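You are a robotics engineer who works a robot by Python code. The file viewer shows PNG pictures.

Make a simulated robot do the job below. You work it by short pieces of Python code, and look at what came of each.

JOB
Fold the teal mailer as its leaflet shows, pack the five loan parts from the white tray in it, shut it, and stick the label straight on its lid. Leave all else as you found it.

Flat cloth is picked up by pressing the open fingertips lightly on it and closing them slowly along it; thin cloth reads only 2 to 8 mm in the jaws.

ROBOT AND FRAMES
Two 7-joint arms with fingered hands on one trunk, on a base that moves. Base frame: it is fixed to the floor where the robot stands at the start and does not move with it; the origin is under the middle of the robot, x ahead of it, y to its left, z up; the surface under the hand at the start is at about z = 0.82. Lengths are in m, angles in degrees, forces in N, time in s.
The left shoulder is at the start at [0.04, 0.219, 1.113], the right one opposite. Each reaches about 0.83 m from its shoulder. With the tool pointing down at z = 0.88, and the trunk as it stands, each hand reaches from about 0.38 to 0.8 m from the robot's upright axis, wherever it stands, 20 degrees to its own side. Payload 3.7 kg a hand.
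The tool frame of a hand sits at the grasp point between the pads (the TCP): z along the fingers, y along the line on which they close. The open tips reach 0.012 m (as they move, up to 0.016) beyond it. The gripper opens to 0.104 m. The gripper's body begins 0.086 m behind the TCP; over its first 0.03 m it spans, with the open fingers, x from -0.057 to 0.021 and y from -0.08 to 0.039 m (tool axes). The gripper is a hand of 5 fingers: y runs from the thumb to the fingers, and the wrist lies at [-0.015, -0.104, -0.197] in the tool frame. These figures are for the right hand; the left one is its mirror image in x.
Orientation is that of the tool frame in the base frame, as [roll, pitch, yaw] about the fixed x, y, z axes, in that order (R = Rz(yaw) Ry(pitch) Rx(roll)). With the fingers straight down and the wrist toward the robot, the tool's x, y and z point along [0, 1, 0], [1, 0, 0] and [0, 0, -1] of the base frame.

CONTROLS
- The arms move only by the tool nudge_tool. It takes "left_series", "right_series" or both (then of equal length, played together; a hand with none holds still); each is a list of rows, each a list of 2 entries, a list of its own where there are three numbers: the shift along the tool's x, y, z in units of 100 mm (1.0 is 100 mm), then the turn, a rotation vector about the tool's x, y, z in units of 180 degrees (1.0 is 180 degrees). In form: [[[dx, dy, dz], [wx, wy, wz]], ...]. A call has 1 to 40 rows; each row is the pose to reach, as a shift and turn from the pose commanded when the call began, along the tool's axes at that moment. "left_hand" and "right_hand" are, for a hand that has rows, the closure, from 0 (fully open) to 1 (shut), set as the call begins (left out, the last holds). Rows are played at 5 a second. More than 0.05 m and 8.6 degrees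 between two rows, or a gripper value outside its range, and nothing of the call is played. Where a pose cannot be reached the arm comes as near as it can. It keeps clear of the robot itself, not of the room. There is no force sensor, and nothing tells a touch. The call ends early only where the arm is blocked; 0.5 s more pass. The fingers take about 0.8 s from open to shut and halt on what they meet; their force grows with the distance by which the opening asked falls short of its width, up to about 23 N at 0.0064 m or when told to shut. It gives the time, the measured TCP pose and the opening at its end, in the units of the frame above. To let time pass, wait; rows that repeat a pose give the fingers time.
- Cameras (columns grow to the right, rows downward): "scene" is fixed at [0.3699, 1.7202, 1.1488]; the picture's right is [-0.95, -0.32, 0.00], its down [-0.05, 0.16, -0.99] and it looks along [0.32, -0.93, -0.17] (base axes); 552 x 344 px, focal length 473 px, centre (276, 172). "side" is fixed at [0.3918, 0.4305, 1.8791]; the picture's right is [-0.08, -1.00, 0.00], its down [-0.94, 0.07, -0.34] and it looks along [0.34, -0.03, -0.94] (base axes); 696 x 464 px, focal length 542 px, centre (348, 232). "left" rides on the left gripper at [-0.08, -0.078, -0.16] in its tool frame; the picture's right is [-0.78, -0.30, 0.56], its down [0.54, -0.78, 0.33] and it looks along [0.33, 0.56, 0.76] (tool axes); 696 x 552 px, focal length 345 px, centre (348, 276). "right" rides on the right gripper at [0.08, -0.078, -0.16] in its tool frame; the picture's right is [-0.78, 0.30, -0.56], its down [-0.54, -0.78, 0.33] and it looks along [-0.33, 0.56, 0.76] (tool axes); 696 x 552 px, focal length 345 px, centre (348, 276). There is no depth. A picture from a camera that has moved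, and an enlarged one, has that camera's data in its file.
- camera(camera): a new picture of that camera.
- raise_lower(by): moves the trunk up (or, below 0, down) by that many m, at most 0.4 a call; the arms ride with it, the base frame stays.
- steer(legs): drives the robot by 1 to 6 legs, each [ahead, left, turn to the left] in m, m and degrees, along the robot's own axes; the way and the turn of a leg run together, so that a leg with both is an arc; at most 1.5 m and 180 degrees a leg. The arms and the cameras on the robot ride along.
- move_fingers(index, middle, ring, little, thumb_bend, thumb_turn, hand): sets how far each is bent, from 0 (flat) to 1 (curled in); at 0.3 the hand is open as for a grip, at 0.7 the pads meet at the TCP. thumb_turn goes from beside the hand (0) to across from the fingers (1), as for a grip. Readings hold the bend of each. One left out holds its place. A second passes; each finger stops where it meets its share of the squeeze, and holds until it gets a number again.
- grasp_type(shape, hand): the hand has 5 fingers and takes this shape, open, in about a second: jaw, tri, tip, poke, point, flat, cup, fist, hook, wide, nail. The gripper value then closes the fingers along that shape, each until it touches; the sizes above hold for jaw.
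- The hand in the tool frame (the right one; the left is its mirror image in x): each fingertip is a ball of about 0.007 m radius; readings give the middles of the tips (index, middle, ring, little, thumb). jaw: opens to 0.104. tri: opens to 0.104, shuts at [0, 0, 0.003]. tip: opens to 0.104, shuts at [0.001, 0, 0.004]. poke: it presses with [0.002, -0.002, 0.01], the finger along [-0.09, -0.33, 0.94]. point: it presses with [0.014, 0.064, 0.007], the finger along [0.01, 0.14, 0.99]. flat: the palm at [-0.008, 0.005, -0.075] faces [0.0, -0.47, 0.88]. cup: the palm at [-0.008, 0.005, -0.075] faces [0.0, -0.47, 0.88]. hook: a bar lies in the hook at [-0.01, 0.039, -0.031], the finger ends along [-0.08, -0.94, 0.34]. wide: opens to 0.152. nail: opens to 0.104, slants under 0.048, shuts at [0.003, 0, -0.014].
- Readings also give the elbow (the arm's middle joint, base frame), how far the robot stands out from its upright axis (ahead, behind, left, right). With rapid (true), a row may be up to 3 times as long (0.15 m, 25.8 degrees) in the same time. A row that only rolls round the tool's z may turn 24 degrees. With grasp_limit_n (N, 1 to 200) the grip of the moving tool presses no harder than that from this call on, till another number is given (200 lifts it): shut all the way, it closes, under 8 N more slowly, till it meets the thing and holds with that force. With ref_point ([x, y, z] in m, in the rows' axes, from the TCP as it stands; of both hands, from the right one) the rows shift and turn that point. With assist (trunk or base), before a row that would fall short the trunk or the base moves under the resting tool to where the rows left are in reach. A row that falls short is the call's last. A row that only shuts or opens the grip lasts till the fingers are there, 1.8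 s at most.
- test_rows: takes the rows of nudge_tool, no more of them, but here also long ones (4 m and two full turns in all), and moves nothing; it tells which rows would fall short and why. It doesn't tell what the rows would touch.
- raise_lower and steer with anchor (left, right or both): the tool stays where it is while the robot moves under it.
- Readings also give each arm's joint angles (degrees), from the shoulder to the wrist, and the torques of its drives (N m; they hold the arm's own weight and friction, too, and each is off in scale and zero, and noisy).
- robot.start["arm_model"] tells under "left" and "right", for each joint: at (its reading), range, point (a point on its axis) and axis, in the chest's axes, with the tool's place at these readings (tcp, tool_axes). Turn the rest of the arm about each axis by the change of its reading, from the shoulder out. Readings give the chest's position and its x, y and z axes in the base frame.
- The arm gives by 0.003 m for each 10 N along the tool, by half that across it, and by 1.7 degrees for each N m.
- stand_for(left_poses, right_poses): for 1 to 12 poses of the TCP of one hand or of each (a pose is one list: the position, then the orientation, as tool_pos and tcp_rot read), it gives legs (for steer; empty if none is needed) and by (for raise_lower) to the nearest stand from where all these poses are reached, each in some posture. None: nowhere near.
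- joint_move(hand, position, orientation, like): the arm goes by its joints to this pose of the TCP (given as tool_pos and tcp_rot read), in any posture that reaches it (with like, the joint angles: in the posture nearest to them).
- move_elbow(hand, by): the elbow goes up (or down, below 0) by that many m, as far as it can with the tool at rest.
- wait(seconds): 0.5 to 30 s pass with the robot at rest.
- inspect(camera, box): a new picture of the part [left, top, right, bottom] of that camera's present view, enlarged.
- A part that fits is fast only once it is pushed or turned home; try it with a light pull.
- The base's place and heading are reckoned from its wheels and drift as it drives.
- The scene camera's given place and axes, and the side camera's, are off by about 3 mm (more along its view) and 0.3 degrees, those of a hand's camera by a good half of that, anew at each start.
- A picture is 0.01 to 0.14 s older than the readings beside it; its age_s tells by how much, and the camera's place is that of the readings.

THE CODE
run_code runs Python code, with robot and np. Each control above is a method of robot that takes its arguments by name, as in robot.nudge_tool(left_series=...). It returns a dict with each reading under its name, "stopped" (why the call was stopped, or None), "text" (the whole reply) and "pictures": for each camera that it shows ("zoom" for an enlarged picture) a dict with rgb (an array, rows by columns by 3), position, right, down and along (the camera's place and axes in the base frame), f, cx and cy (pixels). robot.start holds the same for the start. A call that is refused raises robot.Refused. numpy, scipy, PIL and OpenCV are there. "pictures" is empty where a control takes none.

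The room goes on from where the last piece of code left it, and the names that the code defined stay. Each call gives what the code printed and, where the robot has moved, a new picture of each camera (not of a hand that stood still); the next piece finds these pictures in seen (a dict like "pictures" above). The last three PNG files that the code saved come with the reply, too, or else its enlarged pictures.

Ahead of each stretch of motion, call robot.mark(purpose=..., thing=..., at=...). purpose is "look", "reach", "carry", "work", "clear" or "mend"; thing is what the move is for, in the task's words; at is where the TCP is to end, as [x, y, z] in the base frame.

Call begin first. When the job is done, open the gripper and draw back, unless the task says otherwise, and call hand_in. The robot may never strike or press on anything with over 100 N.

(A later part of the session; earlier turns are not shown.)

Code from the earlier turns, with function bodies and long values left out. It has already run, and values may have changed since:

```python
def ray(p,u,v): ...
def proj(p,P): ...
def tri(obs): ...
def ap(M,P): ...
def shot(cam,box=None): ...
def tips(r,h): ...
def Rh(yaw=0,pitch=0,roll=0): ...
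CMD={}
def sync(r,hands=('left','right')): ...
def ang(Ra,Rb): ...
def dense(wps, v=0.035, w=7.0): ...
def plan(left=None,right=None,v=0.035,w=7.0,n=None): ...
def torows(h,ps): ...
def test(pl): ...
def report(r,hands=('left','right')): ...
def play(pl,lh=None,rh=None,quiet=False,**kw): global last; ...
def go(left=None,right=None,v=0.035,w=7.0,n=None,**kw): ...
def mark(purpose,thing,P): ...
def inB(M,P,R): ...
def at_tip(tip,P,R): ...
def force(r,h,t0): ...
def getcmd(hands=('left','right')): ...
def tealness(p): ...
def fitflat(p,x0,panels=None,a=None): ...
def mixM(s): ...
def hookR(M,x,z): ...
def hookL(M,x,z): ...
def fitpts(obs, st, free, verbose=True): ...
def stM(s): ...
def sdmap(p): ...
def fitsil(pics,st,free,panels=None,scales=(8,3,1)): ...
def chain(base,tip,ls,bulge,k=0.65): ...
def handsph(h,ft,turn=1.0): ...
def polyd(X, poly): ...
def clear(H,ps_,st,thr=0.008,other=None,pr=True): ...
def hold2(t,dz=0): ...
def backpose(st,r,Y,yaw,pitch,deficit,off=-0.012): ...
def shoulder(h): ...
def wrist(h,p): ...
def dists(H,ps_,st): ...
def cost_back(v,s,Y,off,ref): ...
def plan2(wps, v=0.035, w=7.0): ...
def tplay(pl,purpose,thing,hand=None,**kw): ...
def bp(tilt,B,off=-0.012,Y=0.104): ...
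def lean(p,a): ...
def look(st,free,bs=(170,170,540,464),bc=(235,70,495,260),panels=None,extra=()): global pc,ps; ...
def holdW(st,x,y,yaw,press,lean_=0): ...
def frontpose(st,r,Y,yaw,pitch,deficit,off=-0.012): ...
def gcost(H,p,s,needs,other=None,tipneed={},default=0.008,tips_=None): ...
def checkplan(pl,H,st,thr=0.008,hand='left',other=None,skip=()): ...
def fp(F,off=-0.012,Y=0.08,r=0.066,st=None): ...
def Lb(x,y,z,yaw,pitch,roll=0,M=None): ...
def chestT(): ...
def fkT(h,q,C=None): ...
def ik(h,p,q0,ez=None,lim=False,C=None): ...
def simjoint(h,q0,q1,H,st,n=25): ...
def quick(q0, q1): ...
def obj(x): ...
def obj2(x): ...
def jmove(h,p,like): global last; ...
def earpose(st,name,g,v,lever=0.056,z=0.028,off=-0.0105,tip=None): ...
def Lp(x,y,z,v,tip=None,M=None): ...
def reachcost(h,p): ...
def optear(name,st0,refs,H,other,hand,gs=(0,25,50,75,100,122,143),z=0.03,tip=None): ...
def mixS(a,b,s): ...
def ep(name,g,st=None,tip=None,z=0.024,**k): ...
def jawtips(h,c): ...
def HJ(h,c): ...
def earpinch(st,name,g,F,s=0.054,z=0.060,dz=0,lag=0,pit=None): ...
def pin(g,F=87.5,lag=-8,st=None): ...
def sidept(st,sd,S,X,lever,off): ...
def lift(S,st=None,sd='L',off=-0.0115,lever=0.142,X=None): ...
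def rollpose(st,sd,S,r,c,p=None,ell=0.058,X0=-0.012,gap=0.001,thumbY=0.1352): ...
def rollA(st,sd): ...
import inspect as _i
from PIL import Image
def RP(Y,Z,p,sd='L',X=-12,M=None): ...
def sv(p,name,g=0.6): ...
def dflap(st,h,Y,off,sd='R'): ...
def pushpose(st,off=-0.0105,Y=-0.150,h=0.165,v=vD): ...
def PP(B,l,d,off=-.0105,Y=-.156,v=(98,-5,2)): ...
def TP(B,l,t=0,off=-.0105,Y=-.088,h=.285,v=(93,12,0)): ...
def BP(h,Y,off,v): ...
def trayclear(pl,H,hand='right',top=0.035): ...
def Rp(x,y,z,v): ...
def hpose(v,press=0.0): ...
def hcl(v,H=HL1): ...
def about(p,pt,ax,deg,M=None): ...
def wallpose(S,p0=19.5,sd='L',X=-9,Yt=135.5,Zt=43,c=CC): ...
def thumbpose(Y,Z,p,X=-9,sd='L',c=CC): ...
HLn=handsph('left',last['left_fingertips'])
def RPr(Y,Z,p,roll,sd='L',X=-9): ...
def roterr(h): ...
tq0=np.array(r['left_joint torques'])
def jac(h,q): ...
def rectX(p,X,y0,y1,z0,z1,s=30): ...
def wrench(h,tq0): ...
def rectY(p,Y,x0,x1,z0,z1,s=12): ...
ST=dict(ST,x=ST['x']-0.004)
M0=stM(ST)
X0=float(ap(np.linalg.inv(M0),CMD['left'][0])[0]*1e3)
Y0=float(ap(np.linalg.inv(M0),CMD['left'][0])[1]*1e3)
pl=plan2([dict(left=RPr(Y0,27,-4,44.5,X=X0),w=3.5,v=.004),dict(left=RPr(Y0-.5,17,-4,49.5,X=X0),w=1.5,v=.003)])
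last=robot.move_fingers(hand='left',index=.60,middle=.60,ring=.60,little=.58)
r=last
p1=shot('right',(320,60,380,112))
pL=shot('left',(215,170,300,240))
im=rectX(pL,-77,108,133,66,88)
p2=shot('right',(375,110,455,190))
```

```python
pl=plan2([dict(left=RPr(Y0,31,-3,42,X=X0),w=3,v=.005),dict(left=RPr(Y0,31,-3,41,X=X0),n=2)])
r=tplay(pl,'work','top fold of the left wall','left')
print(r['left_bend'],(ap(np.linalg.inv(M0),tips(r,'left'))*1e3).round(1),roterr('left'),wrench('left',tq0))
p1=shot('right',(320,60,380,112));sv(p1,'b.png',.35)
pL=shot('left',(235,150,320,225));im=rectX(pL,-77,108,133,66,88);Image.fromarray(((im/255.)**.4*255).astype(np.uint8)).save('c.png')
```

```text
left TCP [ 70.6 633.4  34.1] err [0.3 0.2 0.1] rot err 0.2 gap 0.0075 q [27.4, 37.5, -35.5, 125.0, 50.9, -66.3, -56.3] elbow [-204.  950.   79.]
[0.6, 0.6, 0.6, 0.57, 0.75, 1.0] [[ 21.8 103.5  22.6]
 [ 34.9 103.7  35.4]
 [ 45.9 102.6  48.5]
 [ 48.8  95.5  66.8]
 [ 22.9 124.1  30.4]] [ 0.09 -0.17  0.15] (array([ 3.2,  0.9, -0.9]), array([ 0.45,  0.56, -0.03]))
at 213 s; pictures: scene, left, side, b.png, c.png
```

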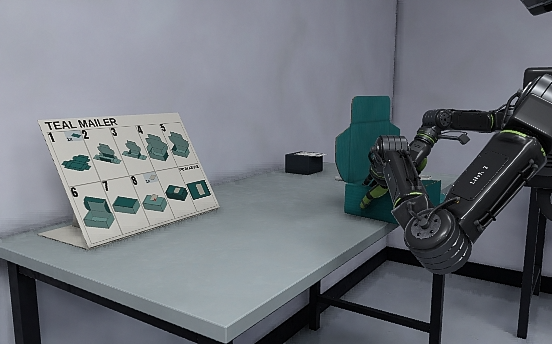

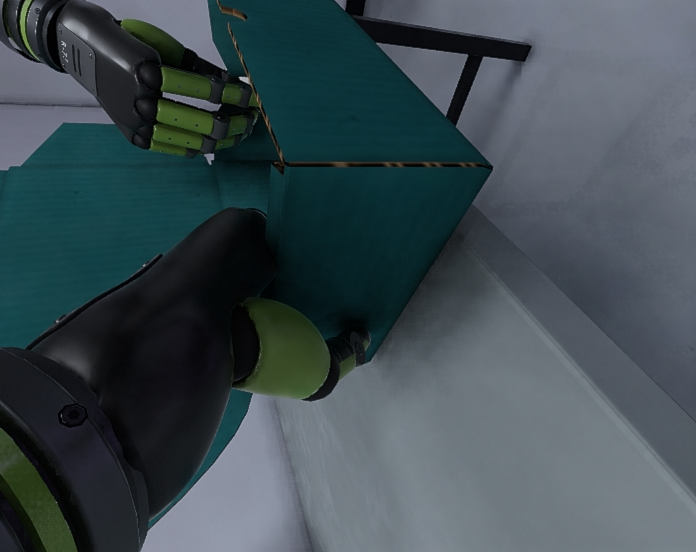

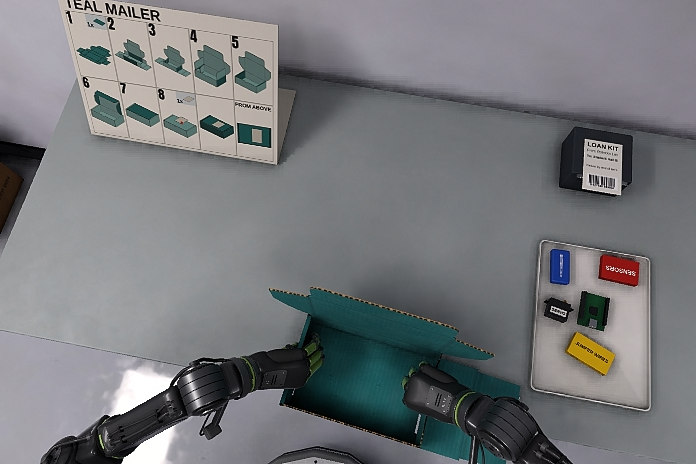

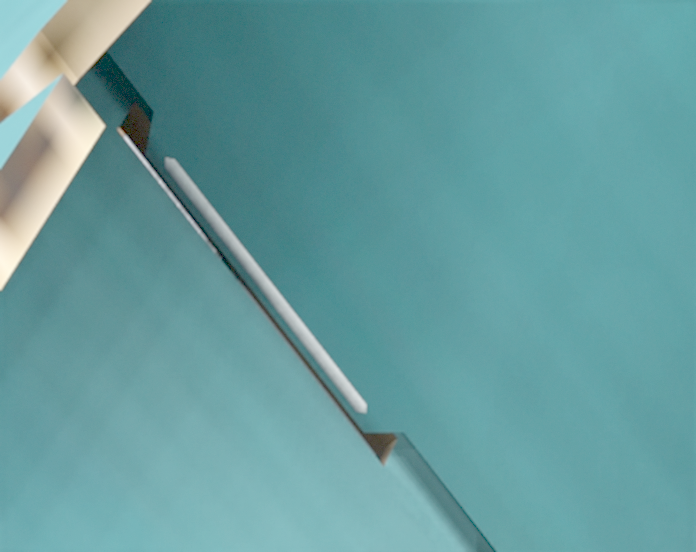

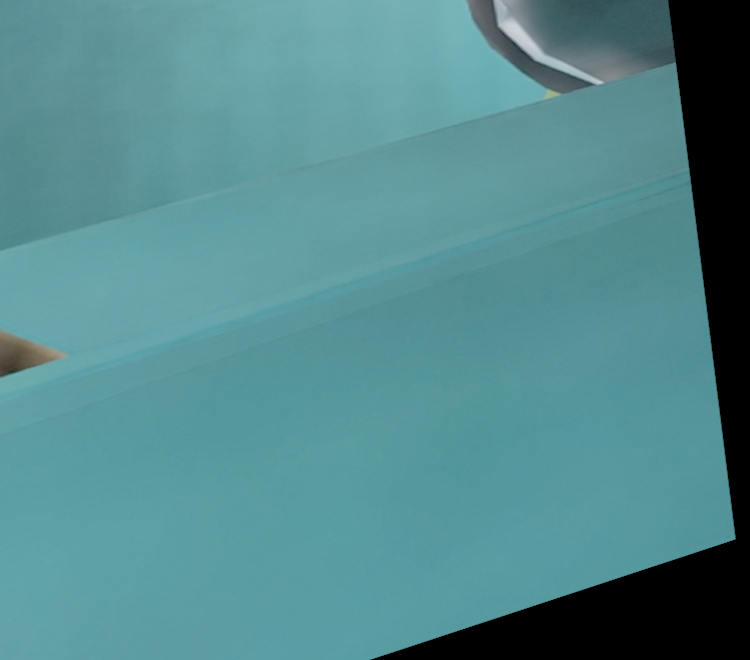

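```python
S2=look(dict(ST,y=ST['y']-.006),['x','y','yaw'],panels=['tuck','dL','dR','iR','front'])
ST=dict(S2);M0=stM(ST)
print((ap(np.linalg.inv(M0),tips(last,'left'))*1e3).round(1))
HRk=handsph('right',[[0.003,0.0,0.003],[-0.0093,-0.0128,-0.0277],[-0.0238,-0.0168,-0.0335],[-0.0355,-0.016,-0.039],[0.008,-0.022,-0.015]])
PK=np.array([0.003,0.0,0.003])
def pokepose(X,Y,Z,v): return at_tip(PK,ap(M0,np.array([X,Y,Z])/1e3),M0[:3,:3]@Rh(*v))
def hh(Ha,pa,Hb,pb):
    W=Ha[1]@pa[1].T+pa[0];W2=Hb[1]@pb[1].T+pb[0];D=np.linalg.norm(W[:,None]-W2[None],axis=-1)-Ha[2][:,None]-Hb[2][None];i,j=np.unravel_index(D.argmin(),D.shape);return round(D[i,j]*1e3,1),Ha[0][i],Hb[0][j]
for lr,lp in[(8,0),(8,5)]:
  Lh=RPr(122,27,lp,lr,X=20);print('left',lr,lp,clear(HLn,Lh,ST,.015))
  for v in[(20,25,0),(35,25,0),(50,25,0),(50,25,-12),(65,25,-15),(80,25,-20),(90,25,-22),(90,20,-15)]:
    p=pokepose(-42,120,88,v);fd=M0[:3,:3].T@p[1]@[-0.09,-0.33,0.94]
    print(v,hh(HRk,p,HLn,Lh),'finger tilt',round(np.degrees(np.arccos(-fd[2]))),(wrist('right',p)*1e3).round(0),[c for c in clear(HRk,p,ST,.012) if c[1] not in('idxT','idx3')])
```

```text
{'x': 0.0308, 'y': 0.5047, 'yaw': -5.2} inliers 107
[[ 25.2 111.7  22.6]
 [ 38.4 111.7  35.4]
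 [ 49.3 110.4  48.5]
 [ 52.1 103.1  66.8]
 [ 26.7 132.2  30.4]]
left 8 0 [('back', 'litT', 13.2), ('lid', 'lit1', 14.5), ('eBL', 'thT', -0.5), ('eFL', 'idxT', 14.1), ('SL', 'thT', -3.5), ('stL', 'lit2', 10.0), ('iL', 'litT', -2.8)]
(20, 25, 0) (np.float64(6.2), 'mid1', 'palm') finger tilt 8 [-169.  565.  228.] [('front', 'th2', 9.7)]
(35, 25, 0) (np.float64(3.5), 'mid1', 'palm') finger tilt 8 [-147.  523.  228.] [('front', 'th2', 9.7)]
(50, 25, 0) (np.float64(1.6), 'mid1', 'palm') finger tilt 8 [-115.  489.  228.] [('front', 'th1', 8.3)]
(50, 25, -12) (np.float64(6.3), 'mid1', 'palm') finger tilt 17 [-144.  519.  228.] [('front', 'th1', 7.2)]
(65, 25, -15) (np.float64(7.8), 'ring1', 'palm') finger tilt 20 [-120.  491.  226.] [('front', 'th1', 6.8)]
(80, 25, -20) (np.float64(8.9), 'ring1', 'palm') finger tilt 24 [-96. 471. 223.] [('front', 'th1', 10.3)]
(90, 25, -22) (np.float64(10.0), 'ring1', 'palm') finger tilt 26 [-74. 458. 221.] []
(90, 20, -15) (np.float64(3.3), 'ring1', 'palm') finger tilt 19 [-49. 466. 241.] []
left 8 5 [('back', 'litT', 13.3), ('lid', 'lit1', 14.5), ('eBL', 'litT', -0.8), ('eFL', 'idxT', 14.2), ('SL', 'thT', -3.6), ('stL', 'lit2', 5.8), ('iL', 'litT', -4.3)]
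(20, 25, 0) (np.float64(8.4), 'mid1', 'palm') finger tilt 8 [-169.  565.  228.] [('front', 'th2', 9.7)]
(35, 25, 0) (np.float64(5.8), 'mid1', 'palm') finger tilt 8 [-147.  523.  228.] [('front', 'th2', 9.7)]
(50, 25, 0) (np.float64(5.0), 'mid1', 'palm') finger tilt 8 [-115.  489.  228.] [('front', 'th1', 8.3)]
(50, 25, -12) (np.float64(9.0), 'mid1', 'palm') finger tilt 17 [-144.  519.  228.] [('front', 'th1', 7.2)]
(65, 25, -15) (np.float64(11.3), 'mid1', 'palm') finger tilt 20 [-120.  491.  226.] [('front', 'th1', 6.8)]
(80, 25, -20) (np.float64(13.1), 'ring1', 'palm') finger tilt 24 [-96. 471. 223.] [('front', 'th1', 10.3)]
(90, 25, -22) (np.float64(13.2), 'ring3', 'palm') finger tilt 26 [-74. 458. 221.] []
(90, 20, -15) (np.float64(6.2), 'ring1', 'palm') finger tilt 19 [-49. 466. 241.] []
at 213 s; pictures: a.png, b.png
```

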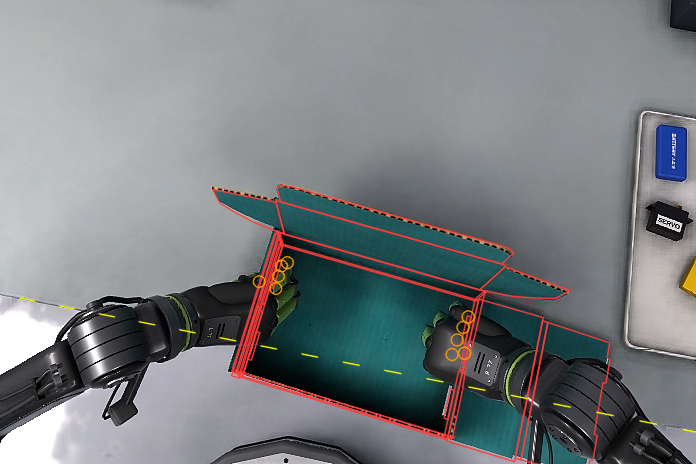

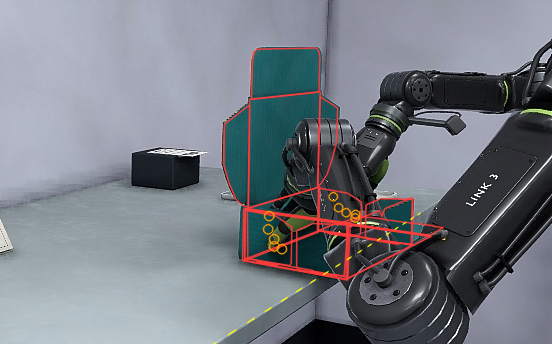

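```python
cl=ap(np.linalg.inv(M0),CMD['left'][0])*1e3;print(cl.round(1))
sh=np.array([0.028,0.025,0])
Lt=RPr(cl[1],26,2,13,X=cl[0]);Lt=(Lt[0]+sh,Lt[1]);Rt=(CMD['right'][0]+sh,CMD['right'][1])
pl=plan2([dict(left=Lt,right=Rt,v=.008,w=5)])
r=tplay(pl,'carry','mailer','left',lh=1.0,grasp_limit_n=9)
S2=look(dict(ST,x=ST['x']+.028,y=ST['y']+.025),['x','y','yaw','B'],panels=['tuck','dL','dR','iR','front'])
ST=dict(S2);M0=stM(ST)
print(r['left_bend'],(ap(np.linalg.inv(M0),tips(last,'left'))*1e3).round(1))
p1=shot('right',(310,50,390,120));sv(p1,'c.png',.35)
```

```text
[ 27.7 131.4  31. ]
left TCP [ 97.  656.   31.7] err [-1.3 -2.1  2.7] rot err 0.5 gap 0.0133 q [42.6, 32.8, -34.3, 100.1, 77.5, -83.1, -56.3] elbow [-144.  926.  107.]
right TCP [ 60.1 419.3  44. ] err [ 0.4  0.7 -0.3] rot err 0.2 gap 0.0 q [67.7, 54.2, -73.3, 115.1, 82.9, -55.1, -30.3] elbow [-157.   83.  225.]
{'x': 0.0629, 'y': 0.5328, 'yaw': -5.7, 'B': 89.6} inliers 147
[0.63, 0.62, 0.62, 0.64, 0.73, 1.0] [[ 17.1 108.4  25.4]
 [ 32.7 108.3  28.6]
 [ 49.1 109.5  35. ]
 [ 60.2 109.4  50. ]
 [ 22.1 129.6  27.4]]
at 215 s; pictures: scene, right, left, side, a.png, b.png, c.png
```

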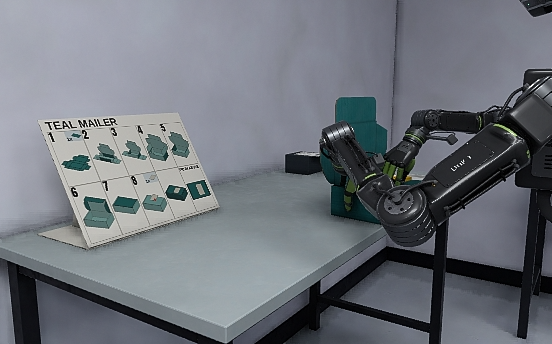

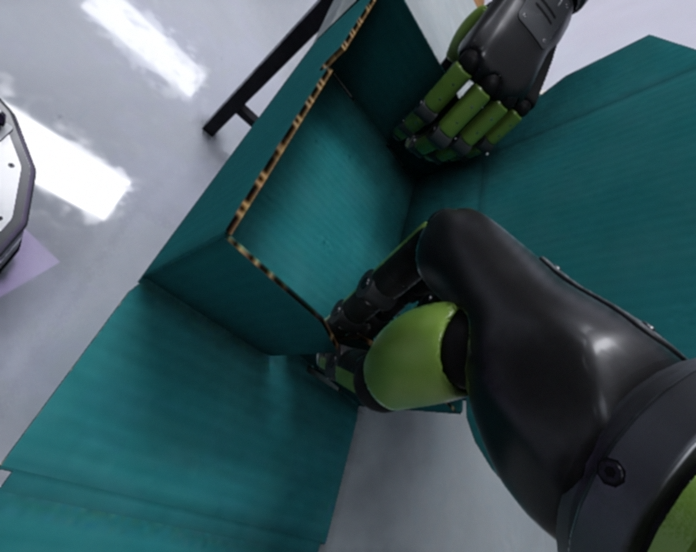

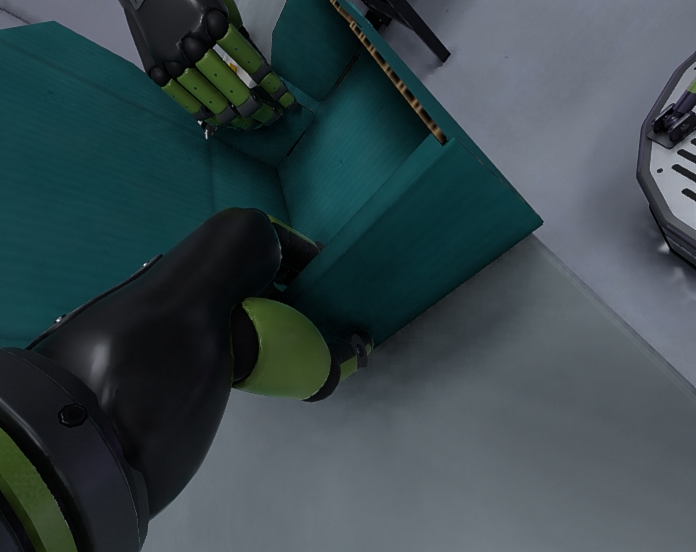

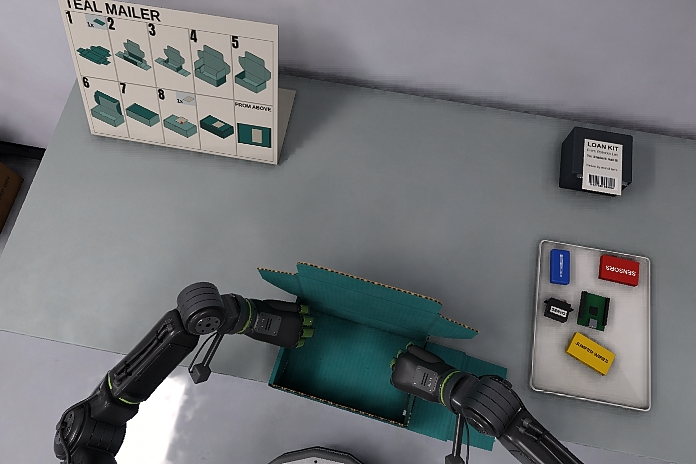

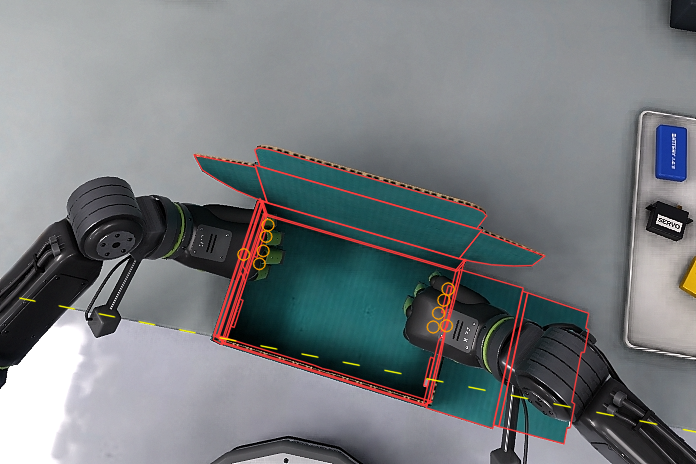

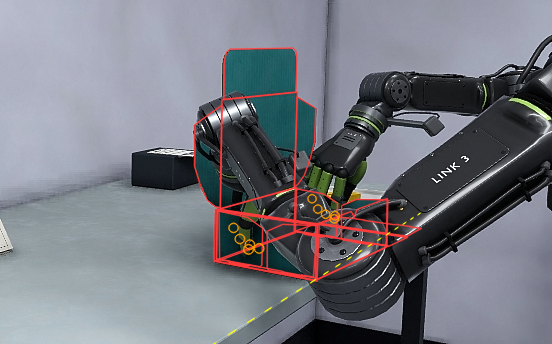

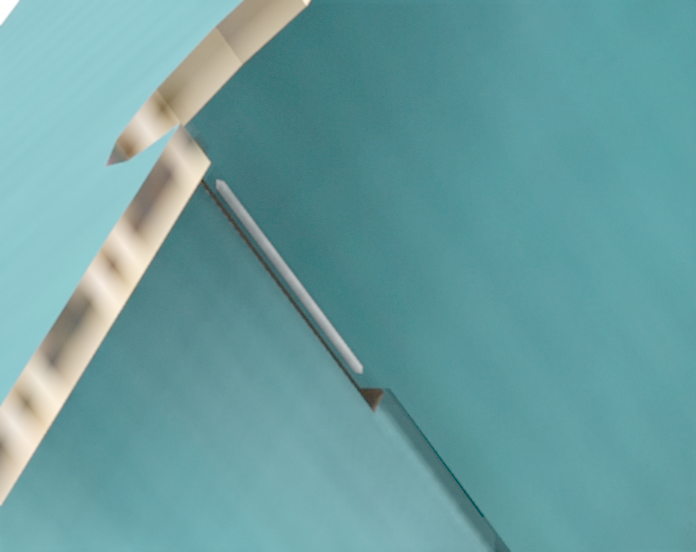

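```python
HLn=handsph('left',last['left_fingertips'])
vP=(62,24,-8)
p=pokepose(-58,116,100,vP);print(hh(HRk,p,HLn,CMD['left']),hh(HRk,pokepose(-58,116,85,vP),HLn,CMD['left']),clear(HRk,pokepose(-58,116,85,vP),ST,.012))
pl=plan2([dict(right=CMD['right'],n=1.5),dict(right=inB(M0,np.array([.005,-.118,.098]),Rh(88,2,-12)),v=.035),dict(right=inB(M0,np.array([-.02,-.06,.118]),Rh(80,8,-10)),v=.04)])
r=tplay(pl,'mend','top fold of the left wall','right',rh=0.55)
last=robot.grasp_type(shape='poke',hand='right');print(last['right_fingertips'],last['right_bend'])
pl=plan2([dict(right=pokepose(-52,60,112,(68,20,-9)),v=.04),dict(right=p,v=.025)])
r=tplay(pl,'mend','top fold of the left wall','right');print(r['right_fingertips'],r['right_bend'])
print((ap(np.linalg.inv(M0),tips(r,'right'))*1e3).round(1))
pL=shot('left',(300,40,560,260));sv(pL,'a.png',.55)
pR=shot('right',(280,180,480,380));sv(pR,'b.png',.55)
ps=shot('side',(255,330,335,410));sv(ps,'c.png',.6)
```

```text
(np.float64(22.6), 'mid1', 'palm') (np.float64(17.4), 'ring1', 'palm') [('front', 'thT', 6.8), ('eFL', 'idxT', 6.3), ('SL', 'idxT', 4.3), ('stL', 'idxT', -0.1), ('iL', 'idxT', 0.8)]
right TCP [ 37.3 474.6 121.1] err [ 0.2 -0.5  0.1] rot err 0.4 gap 0.0471 q [72.9, 50.7, -68.2, 122.8, 80.6, -57.0, -7.4] elbow [-138.   95.  240.]
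[[0.0022, 0.0039, 0.0041], [-0.0088, -0.0033, -0.0418], [-0.0244, -0.0074, -0.0511], [-0.0383, -0.0095, -0.0564], [0.01, -0.0004, -0.0388]] [0.68, 0.9, 0.93, 0.92, 1.0, 0.96]
right TCP [ 20.1 651.1 106.4] err [ 2.1 -0.3  0.3] rot err 0.3 gap 0.0001 q [60.7, 20.8, -73.5, 125.3, 24.8, -66.4, 40.9] elbow [-77. 230. 153.]
[[0.0022, 0.0008, 0.0025], [-0.0089, -0.0044, -0.0473], [-0.0251, -0.0067, -0.0548], [-0.0385, -0.0079, -0.062], [0.0056, -0.0028, -0.0414]] [0.71, 0.93, 0.95, 0.96, 1.0, 1.0]
[[-55.  116.  101.2]
 [-63.3  91.8 145.7]
 [-52.9  79.5 153.6]
 [-44.3  69.6 161.4]
 [-73.1 102.3 139.1]]
at 222 s; pictures: scene, right, side, a.png, b.png, c.png
```

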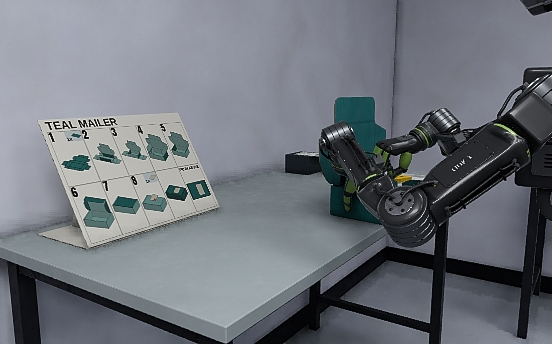

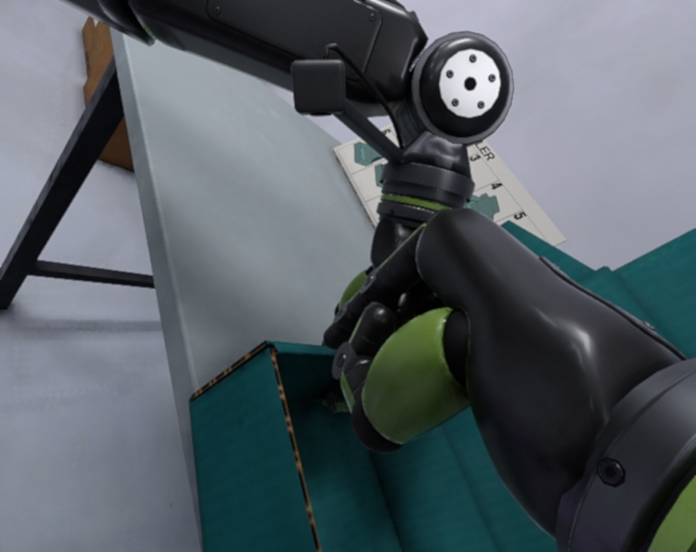

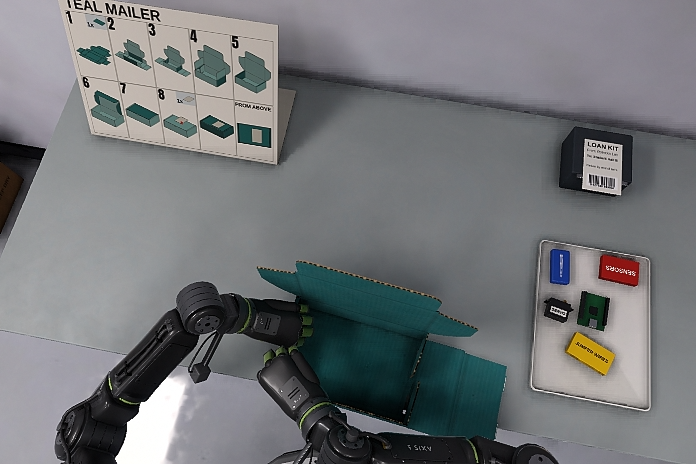

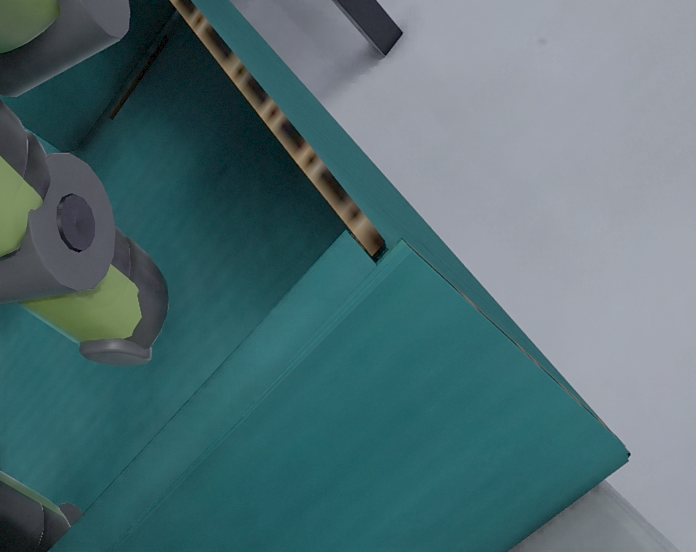

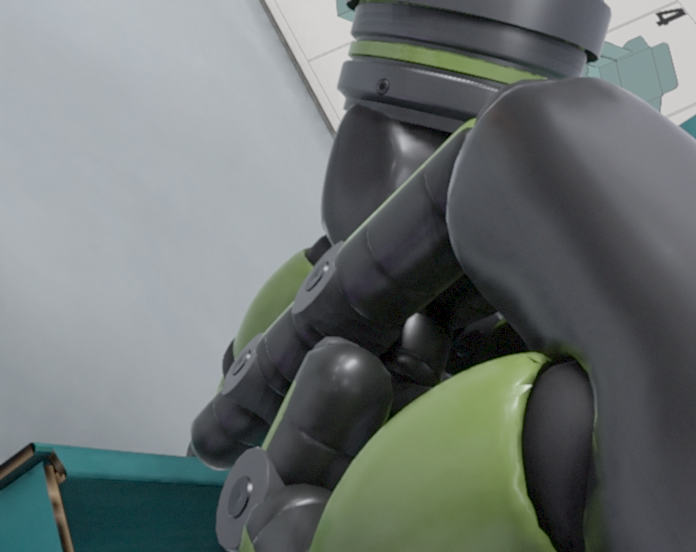

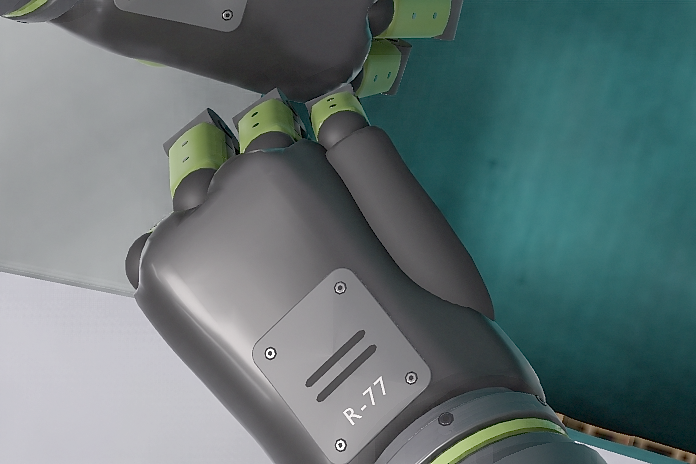

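```python
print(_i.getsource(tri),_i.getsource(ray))
Mi=np.linalg.inv(M0)
def rb(p,u,v):
    d=p['along']+p['right']*(u-p['cx'])/p['f']+p['down']*(v-p['cy'])/p['f'];return ap(Mi,p['position'])*1e3,Mi[:3,:3]@d/np.linalg.norm(d)
def lineYZ(obs):
    A=[];b=[]
    for p,u,v in obs:
        o,d=rb(p,u,v);n=np.array([-d[2],d[1]]);n/=np.linalg.norm(n);A.append(n);b.append(n@o[1:])
    return np.linalg.lstsq(np.array(A),np.array(b),rcond=None)[0].round(1)
def tri2(obs):
    A=np.zeros((3,3));b=np.zeros(3)
    for p,u,v in obs:
        o,d=rb(p,u,v);Q=np.eye(3)-np.outer(d,d);A+=Q;b+=Q@o
    x=np.linalg.solve(A,b);return x.round(1),[round(np.linalg.norm(np.cross(x-rb(*o)[0],rb(*o)[1])),1) for o in obs]
print('inner edge',lineYZ([(pL,347,230),(pL,200,388),(pR,65,477),(pR,200,486)]),tri2([(pL,347,230),(pR,65,477)]))
print('outer corner',tri2([(pL,403,240),(pR,33,444)]))
tip=tips(last,'right')[0];print(proj(pL,tip),proj(pR,tip),tri2([(pL,122,315),(pR,217,443)]))
```

```text
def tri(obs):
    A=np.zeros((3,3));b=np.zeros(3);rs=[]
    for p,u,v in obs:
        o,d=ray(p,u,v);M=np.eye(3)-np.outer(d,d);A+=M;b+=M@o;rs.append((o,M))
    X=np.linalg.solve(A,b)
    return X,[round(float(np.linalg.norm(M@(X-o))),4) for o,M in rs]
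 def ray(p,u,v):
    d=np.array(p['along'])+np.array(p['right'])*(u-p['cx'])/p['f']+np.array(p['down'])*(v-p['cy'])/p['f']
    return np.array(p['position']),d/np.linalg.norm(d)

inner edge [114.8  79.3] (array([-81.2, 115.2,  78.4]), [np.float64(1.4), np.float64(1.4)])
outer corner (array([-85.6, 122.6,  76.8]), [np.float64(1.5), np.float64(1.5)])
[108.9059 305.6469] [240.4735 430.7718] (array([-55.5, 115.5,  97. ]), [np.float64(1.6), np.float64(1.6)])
at 222 s; pictures: none, as the robot has not moved
```

```python
tqR=np.array(last['right_joint torques'])
pl=plan2([dict(right=pokepose(-58,117,90,vP),v=.008),dict(right=pokepose(-58,117,82.5,vP),v=.003)])
r=tplay(pl,'work','top fold of the left wall','right');print(r['right_fingertips'][0],r['right_bend'],(ap(Mi,tips(r,'right')[0])*1e3).round(1),wrench('right',tqR))
pL=shot('left',(340,90,500,220));sv(pL,'a.png',.55)
pR=shot('right',(255,315,355,395));sv(pR,'b.png',.4)
```

```text
right TCP [ 18.4 651.7  91.3] err [ 0.3 -0.7  2.7] rot err 0.3 gap 0.0001 q [58.6, 21.0, -74.6, 124.7, 22.3, -64.9, 40.8] elbow [-85. 230. 144.]
[0.0015, 0.0024, 0.0027] [0.71, 0.93, 0.95, 0.96, 1.0, 1.0] [-55.5 117.4  86.6] (array([-0.4,  0.9, -3.6]), array([-0.25, -0.24, -0.2 ]))
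at 223 s; pictures: scene, right, side, a.png, b.png
```

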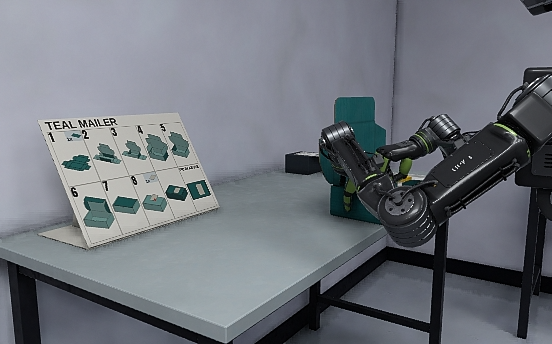

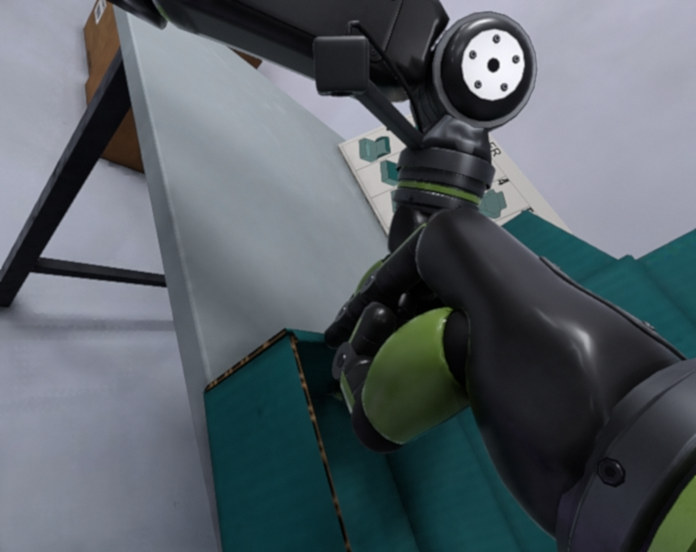

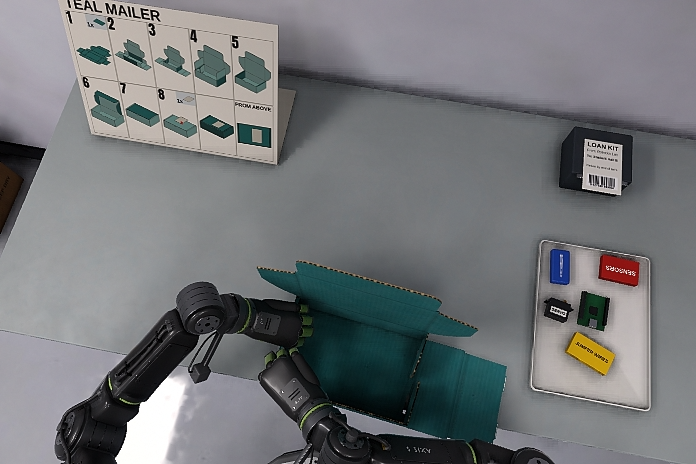

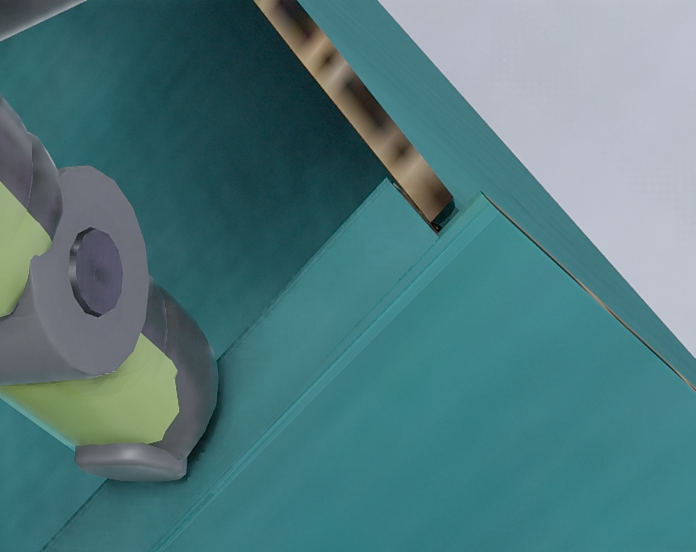

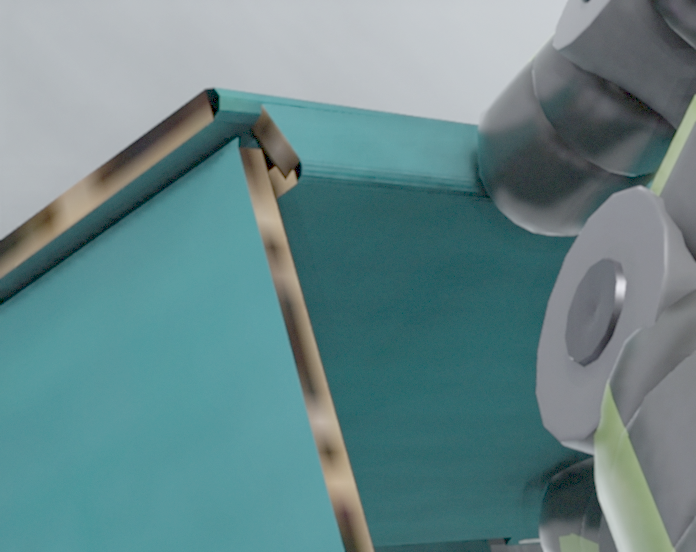

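```python
def striptilt(name='c.png',box=(255,310,335,375),X=-81):
    p=shot('right',box);im=rectX(p,X,103,128,66,88);Image.fromarray(((im/255.)**.4*255).astype(np.uint8)).save(name)
striptilt('a.png')
pl=plan2([dict(right=pokepose(-58,115.5,74.5,vP),v=.003)])
r=tplay(pl,'work','top fold of the left wall','right');print(r['right_fingertips'][0],r['right_bend'],(ap(Mi,tips(r,'right')[0])*1e3).round(1),wrench('right',tqR))
pL=shot('left',(340,90,500,220));sv(pL,'b.png',.55)
striptilt()
```

```text
right TCP [ 18.3 653.1  89.3] err [0.4 2.2 8.7] rot err 1.0 gap 0.0001 q [57.8, 21.4, -74.7, 124.8, 21.1, -63.7, 40.7] elbow [-84. 231. 143.]
[0.0019, 0.0018, 0.0036] [0.71, 0.93, 0.95, 0.96, 1.0, 1.0] [-55.9 118.8  83.6] (array([ -1. ,  -1.2, -17.4]), array([-0.29, -0.21, -0.26]))
at 224 s; pictures: scene, side, a.png, b.png, c.png
```

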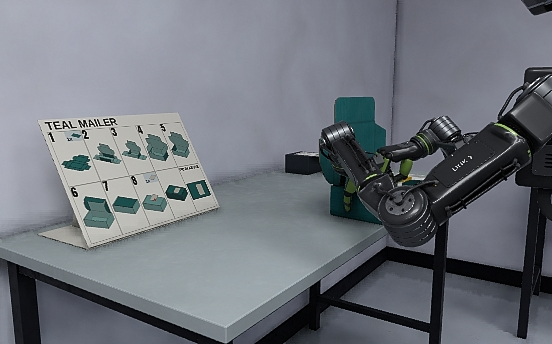

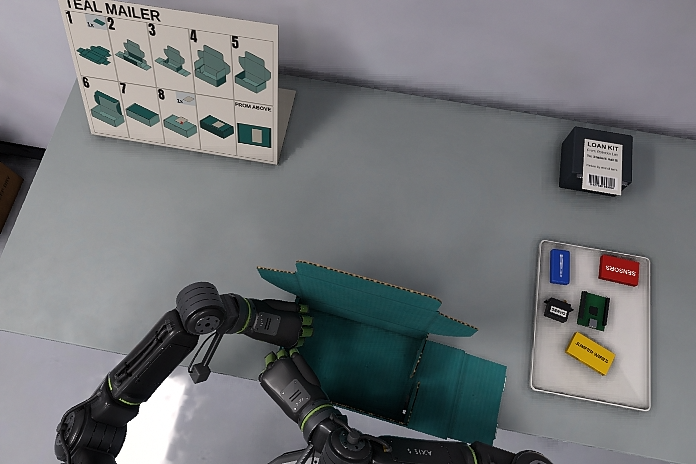

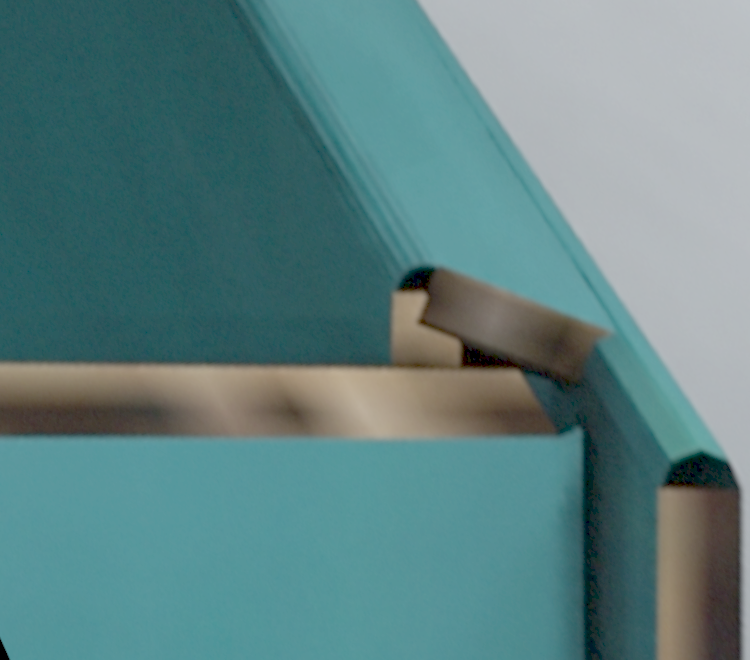

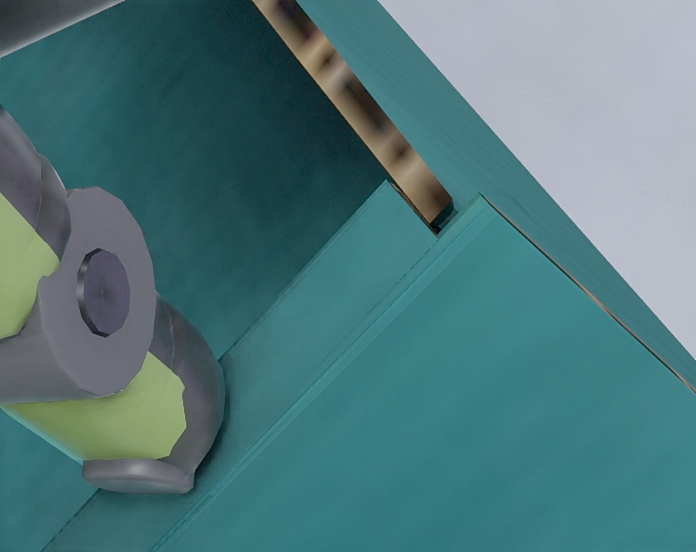

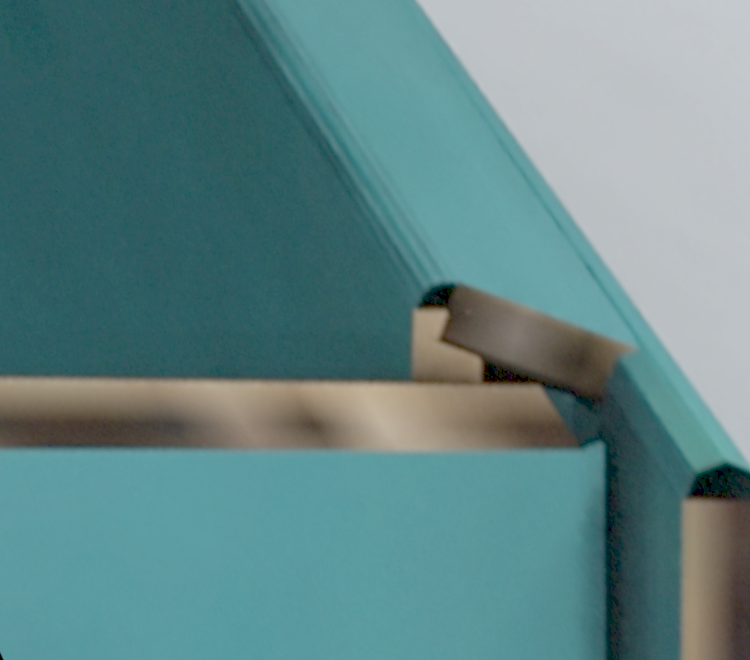

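```python
b=last['left_bend'];print(b)
last=robot.move_fingers(hand='left',index=b[0]-.03,middle=b[1]-.03,ring=b[2]-.03,little=b[3]-.04,thumb_bend=b[4]-.01)
r=last;print(r['left_bend'],(ap(Mi,tips(r,'left'))*1e3).round(1),(ap(Mi,tips(r,'right')[0])*1e3).round(1),wrench('right',tqR))
striptilt()
pR=shot('right',(305,375,365,425));sv(pR,'b.png',.33)
```

```text
[0.63, 0.62, 0.62, 0.64, 0.75, 1.0]
[0.59, 0.59, 0.59, 0.6, 0.75, 1.0] [[ 16.9 107.9  20.3]
 [ 33.6 106.8  23.8]
 [ 49.2 107.2  32.4]
 [ 60.9 107.8  46.8]
 [ 20.6 128.7  23.6]] [-56.2 117.9  84.2] (array([ -4.3,  -2.2, -16.6]), array([-0.7 ,  0.21,  0.32]))
at 225 s; pictures: scene, left, side, c.png, b.png
```

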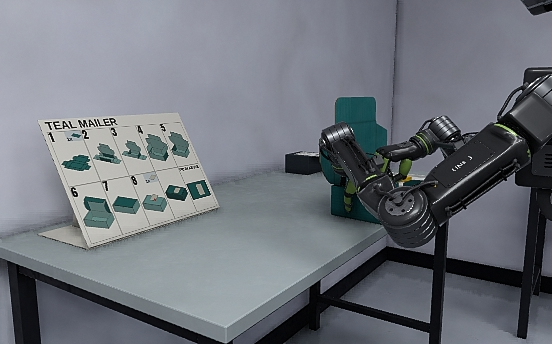

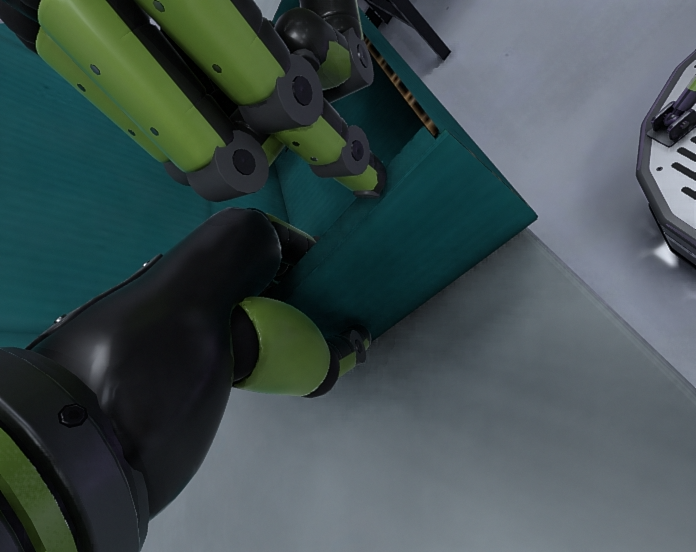

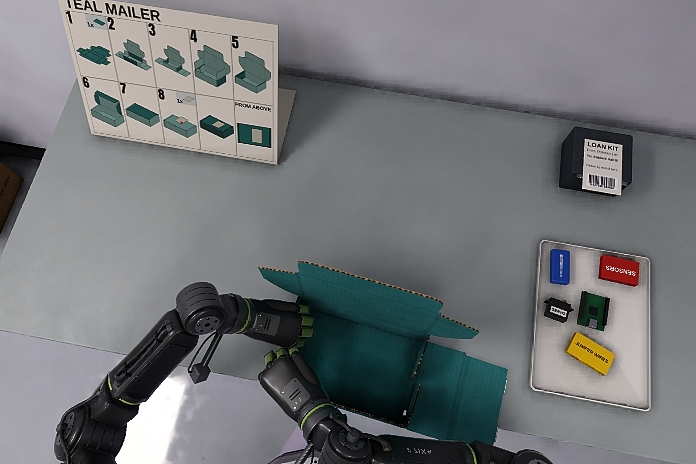

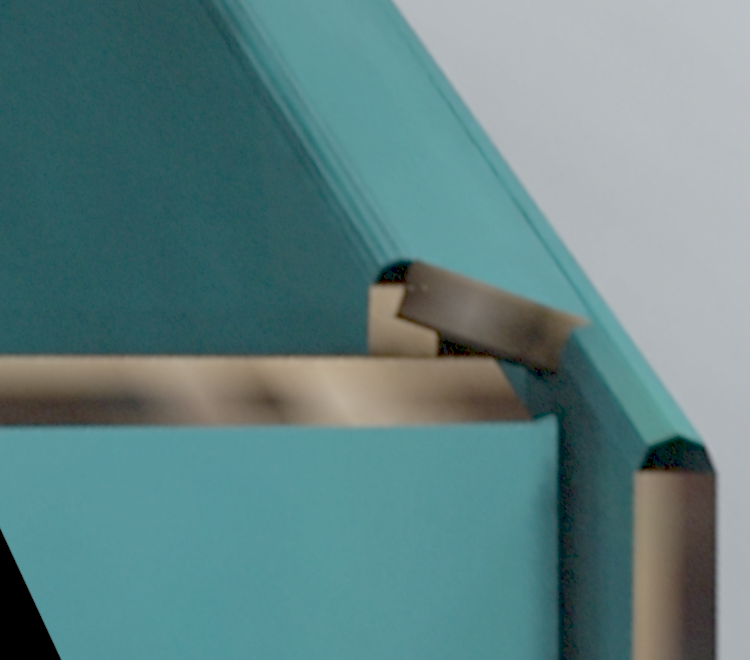

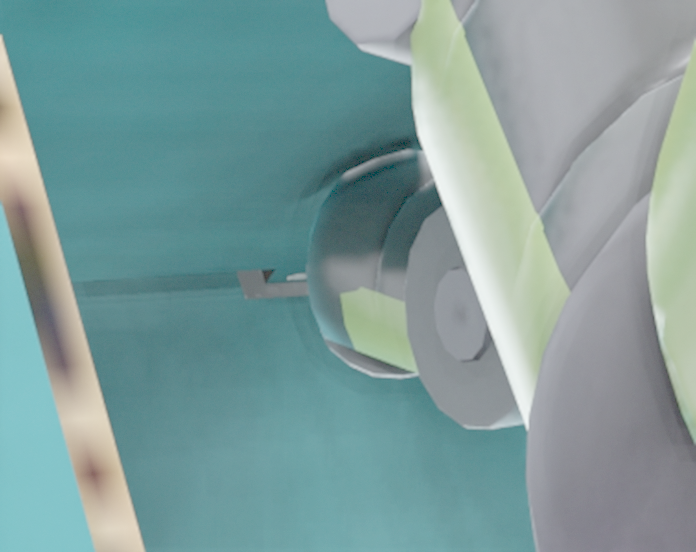

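```python
last=robot.move_fingers(hand='left',index=.56,middle=.56,ring=.56,little=.55,thumb_bend=.68)
r=last;print(r['left_bend'],(ap(Mi,tips(r,'left'))*1e3).round(1),(ap(Mi,tips(r,'right')[0])*1e3).round(1),wrench('right',tqR))
striptilt()
pR=shot('right',(305,375,365,425));sv(pR,'b.png',.33);print((ap(Mi,pR['position'])*1e3).round(1))
pL=shot('left',(340,130,440,220));sv(pL,'a.png',.5)
```

```text
[0.56, 0.57, 0.56, 0.55, 0.69, 1.0] [[ 17.  103.4  20.8]
 [ 33.  102.8  24.2]
 [ 49.3 102.8  32.5]
 [ 61.4 100.8  46.7]
 [ 23.5 138.   22. ]] [-57.9 114.9  84.5] (array([ -4.6,  -3.5, -17.8]), array([-0.49, -0.21, -0.33]))
[-208.2   45.8  186.6]
at 227 s; pictures: scene, left, side, c.png, b.png, a.png
```

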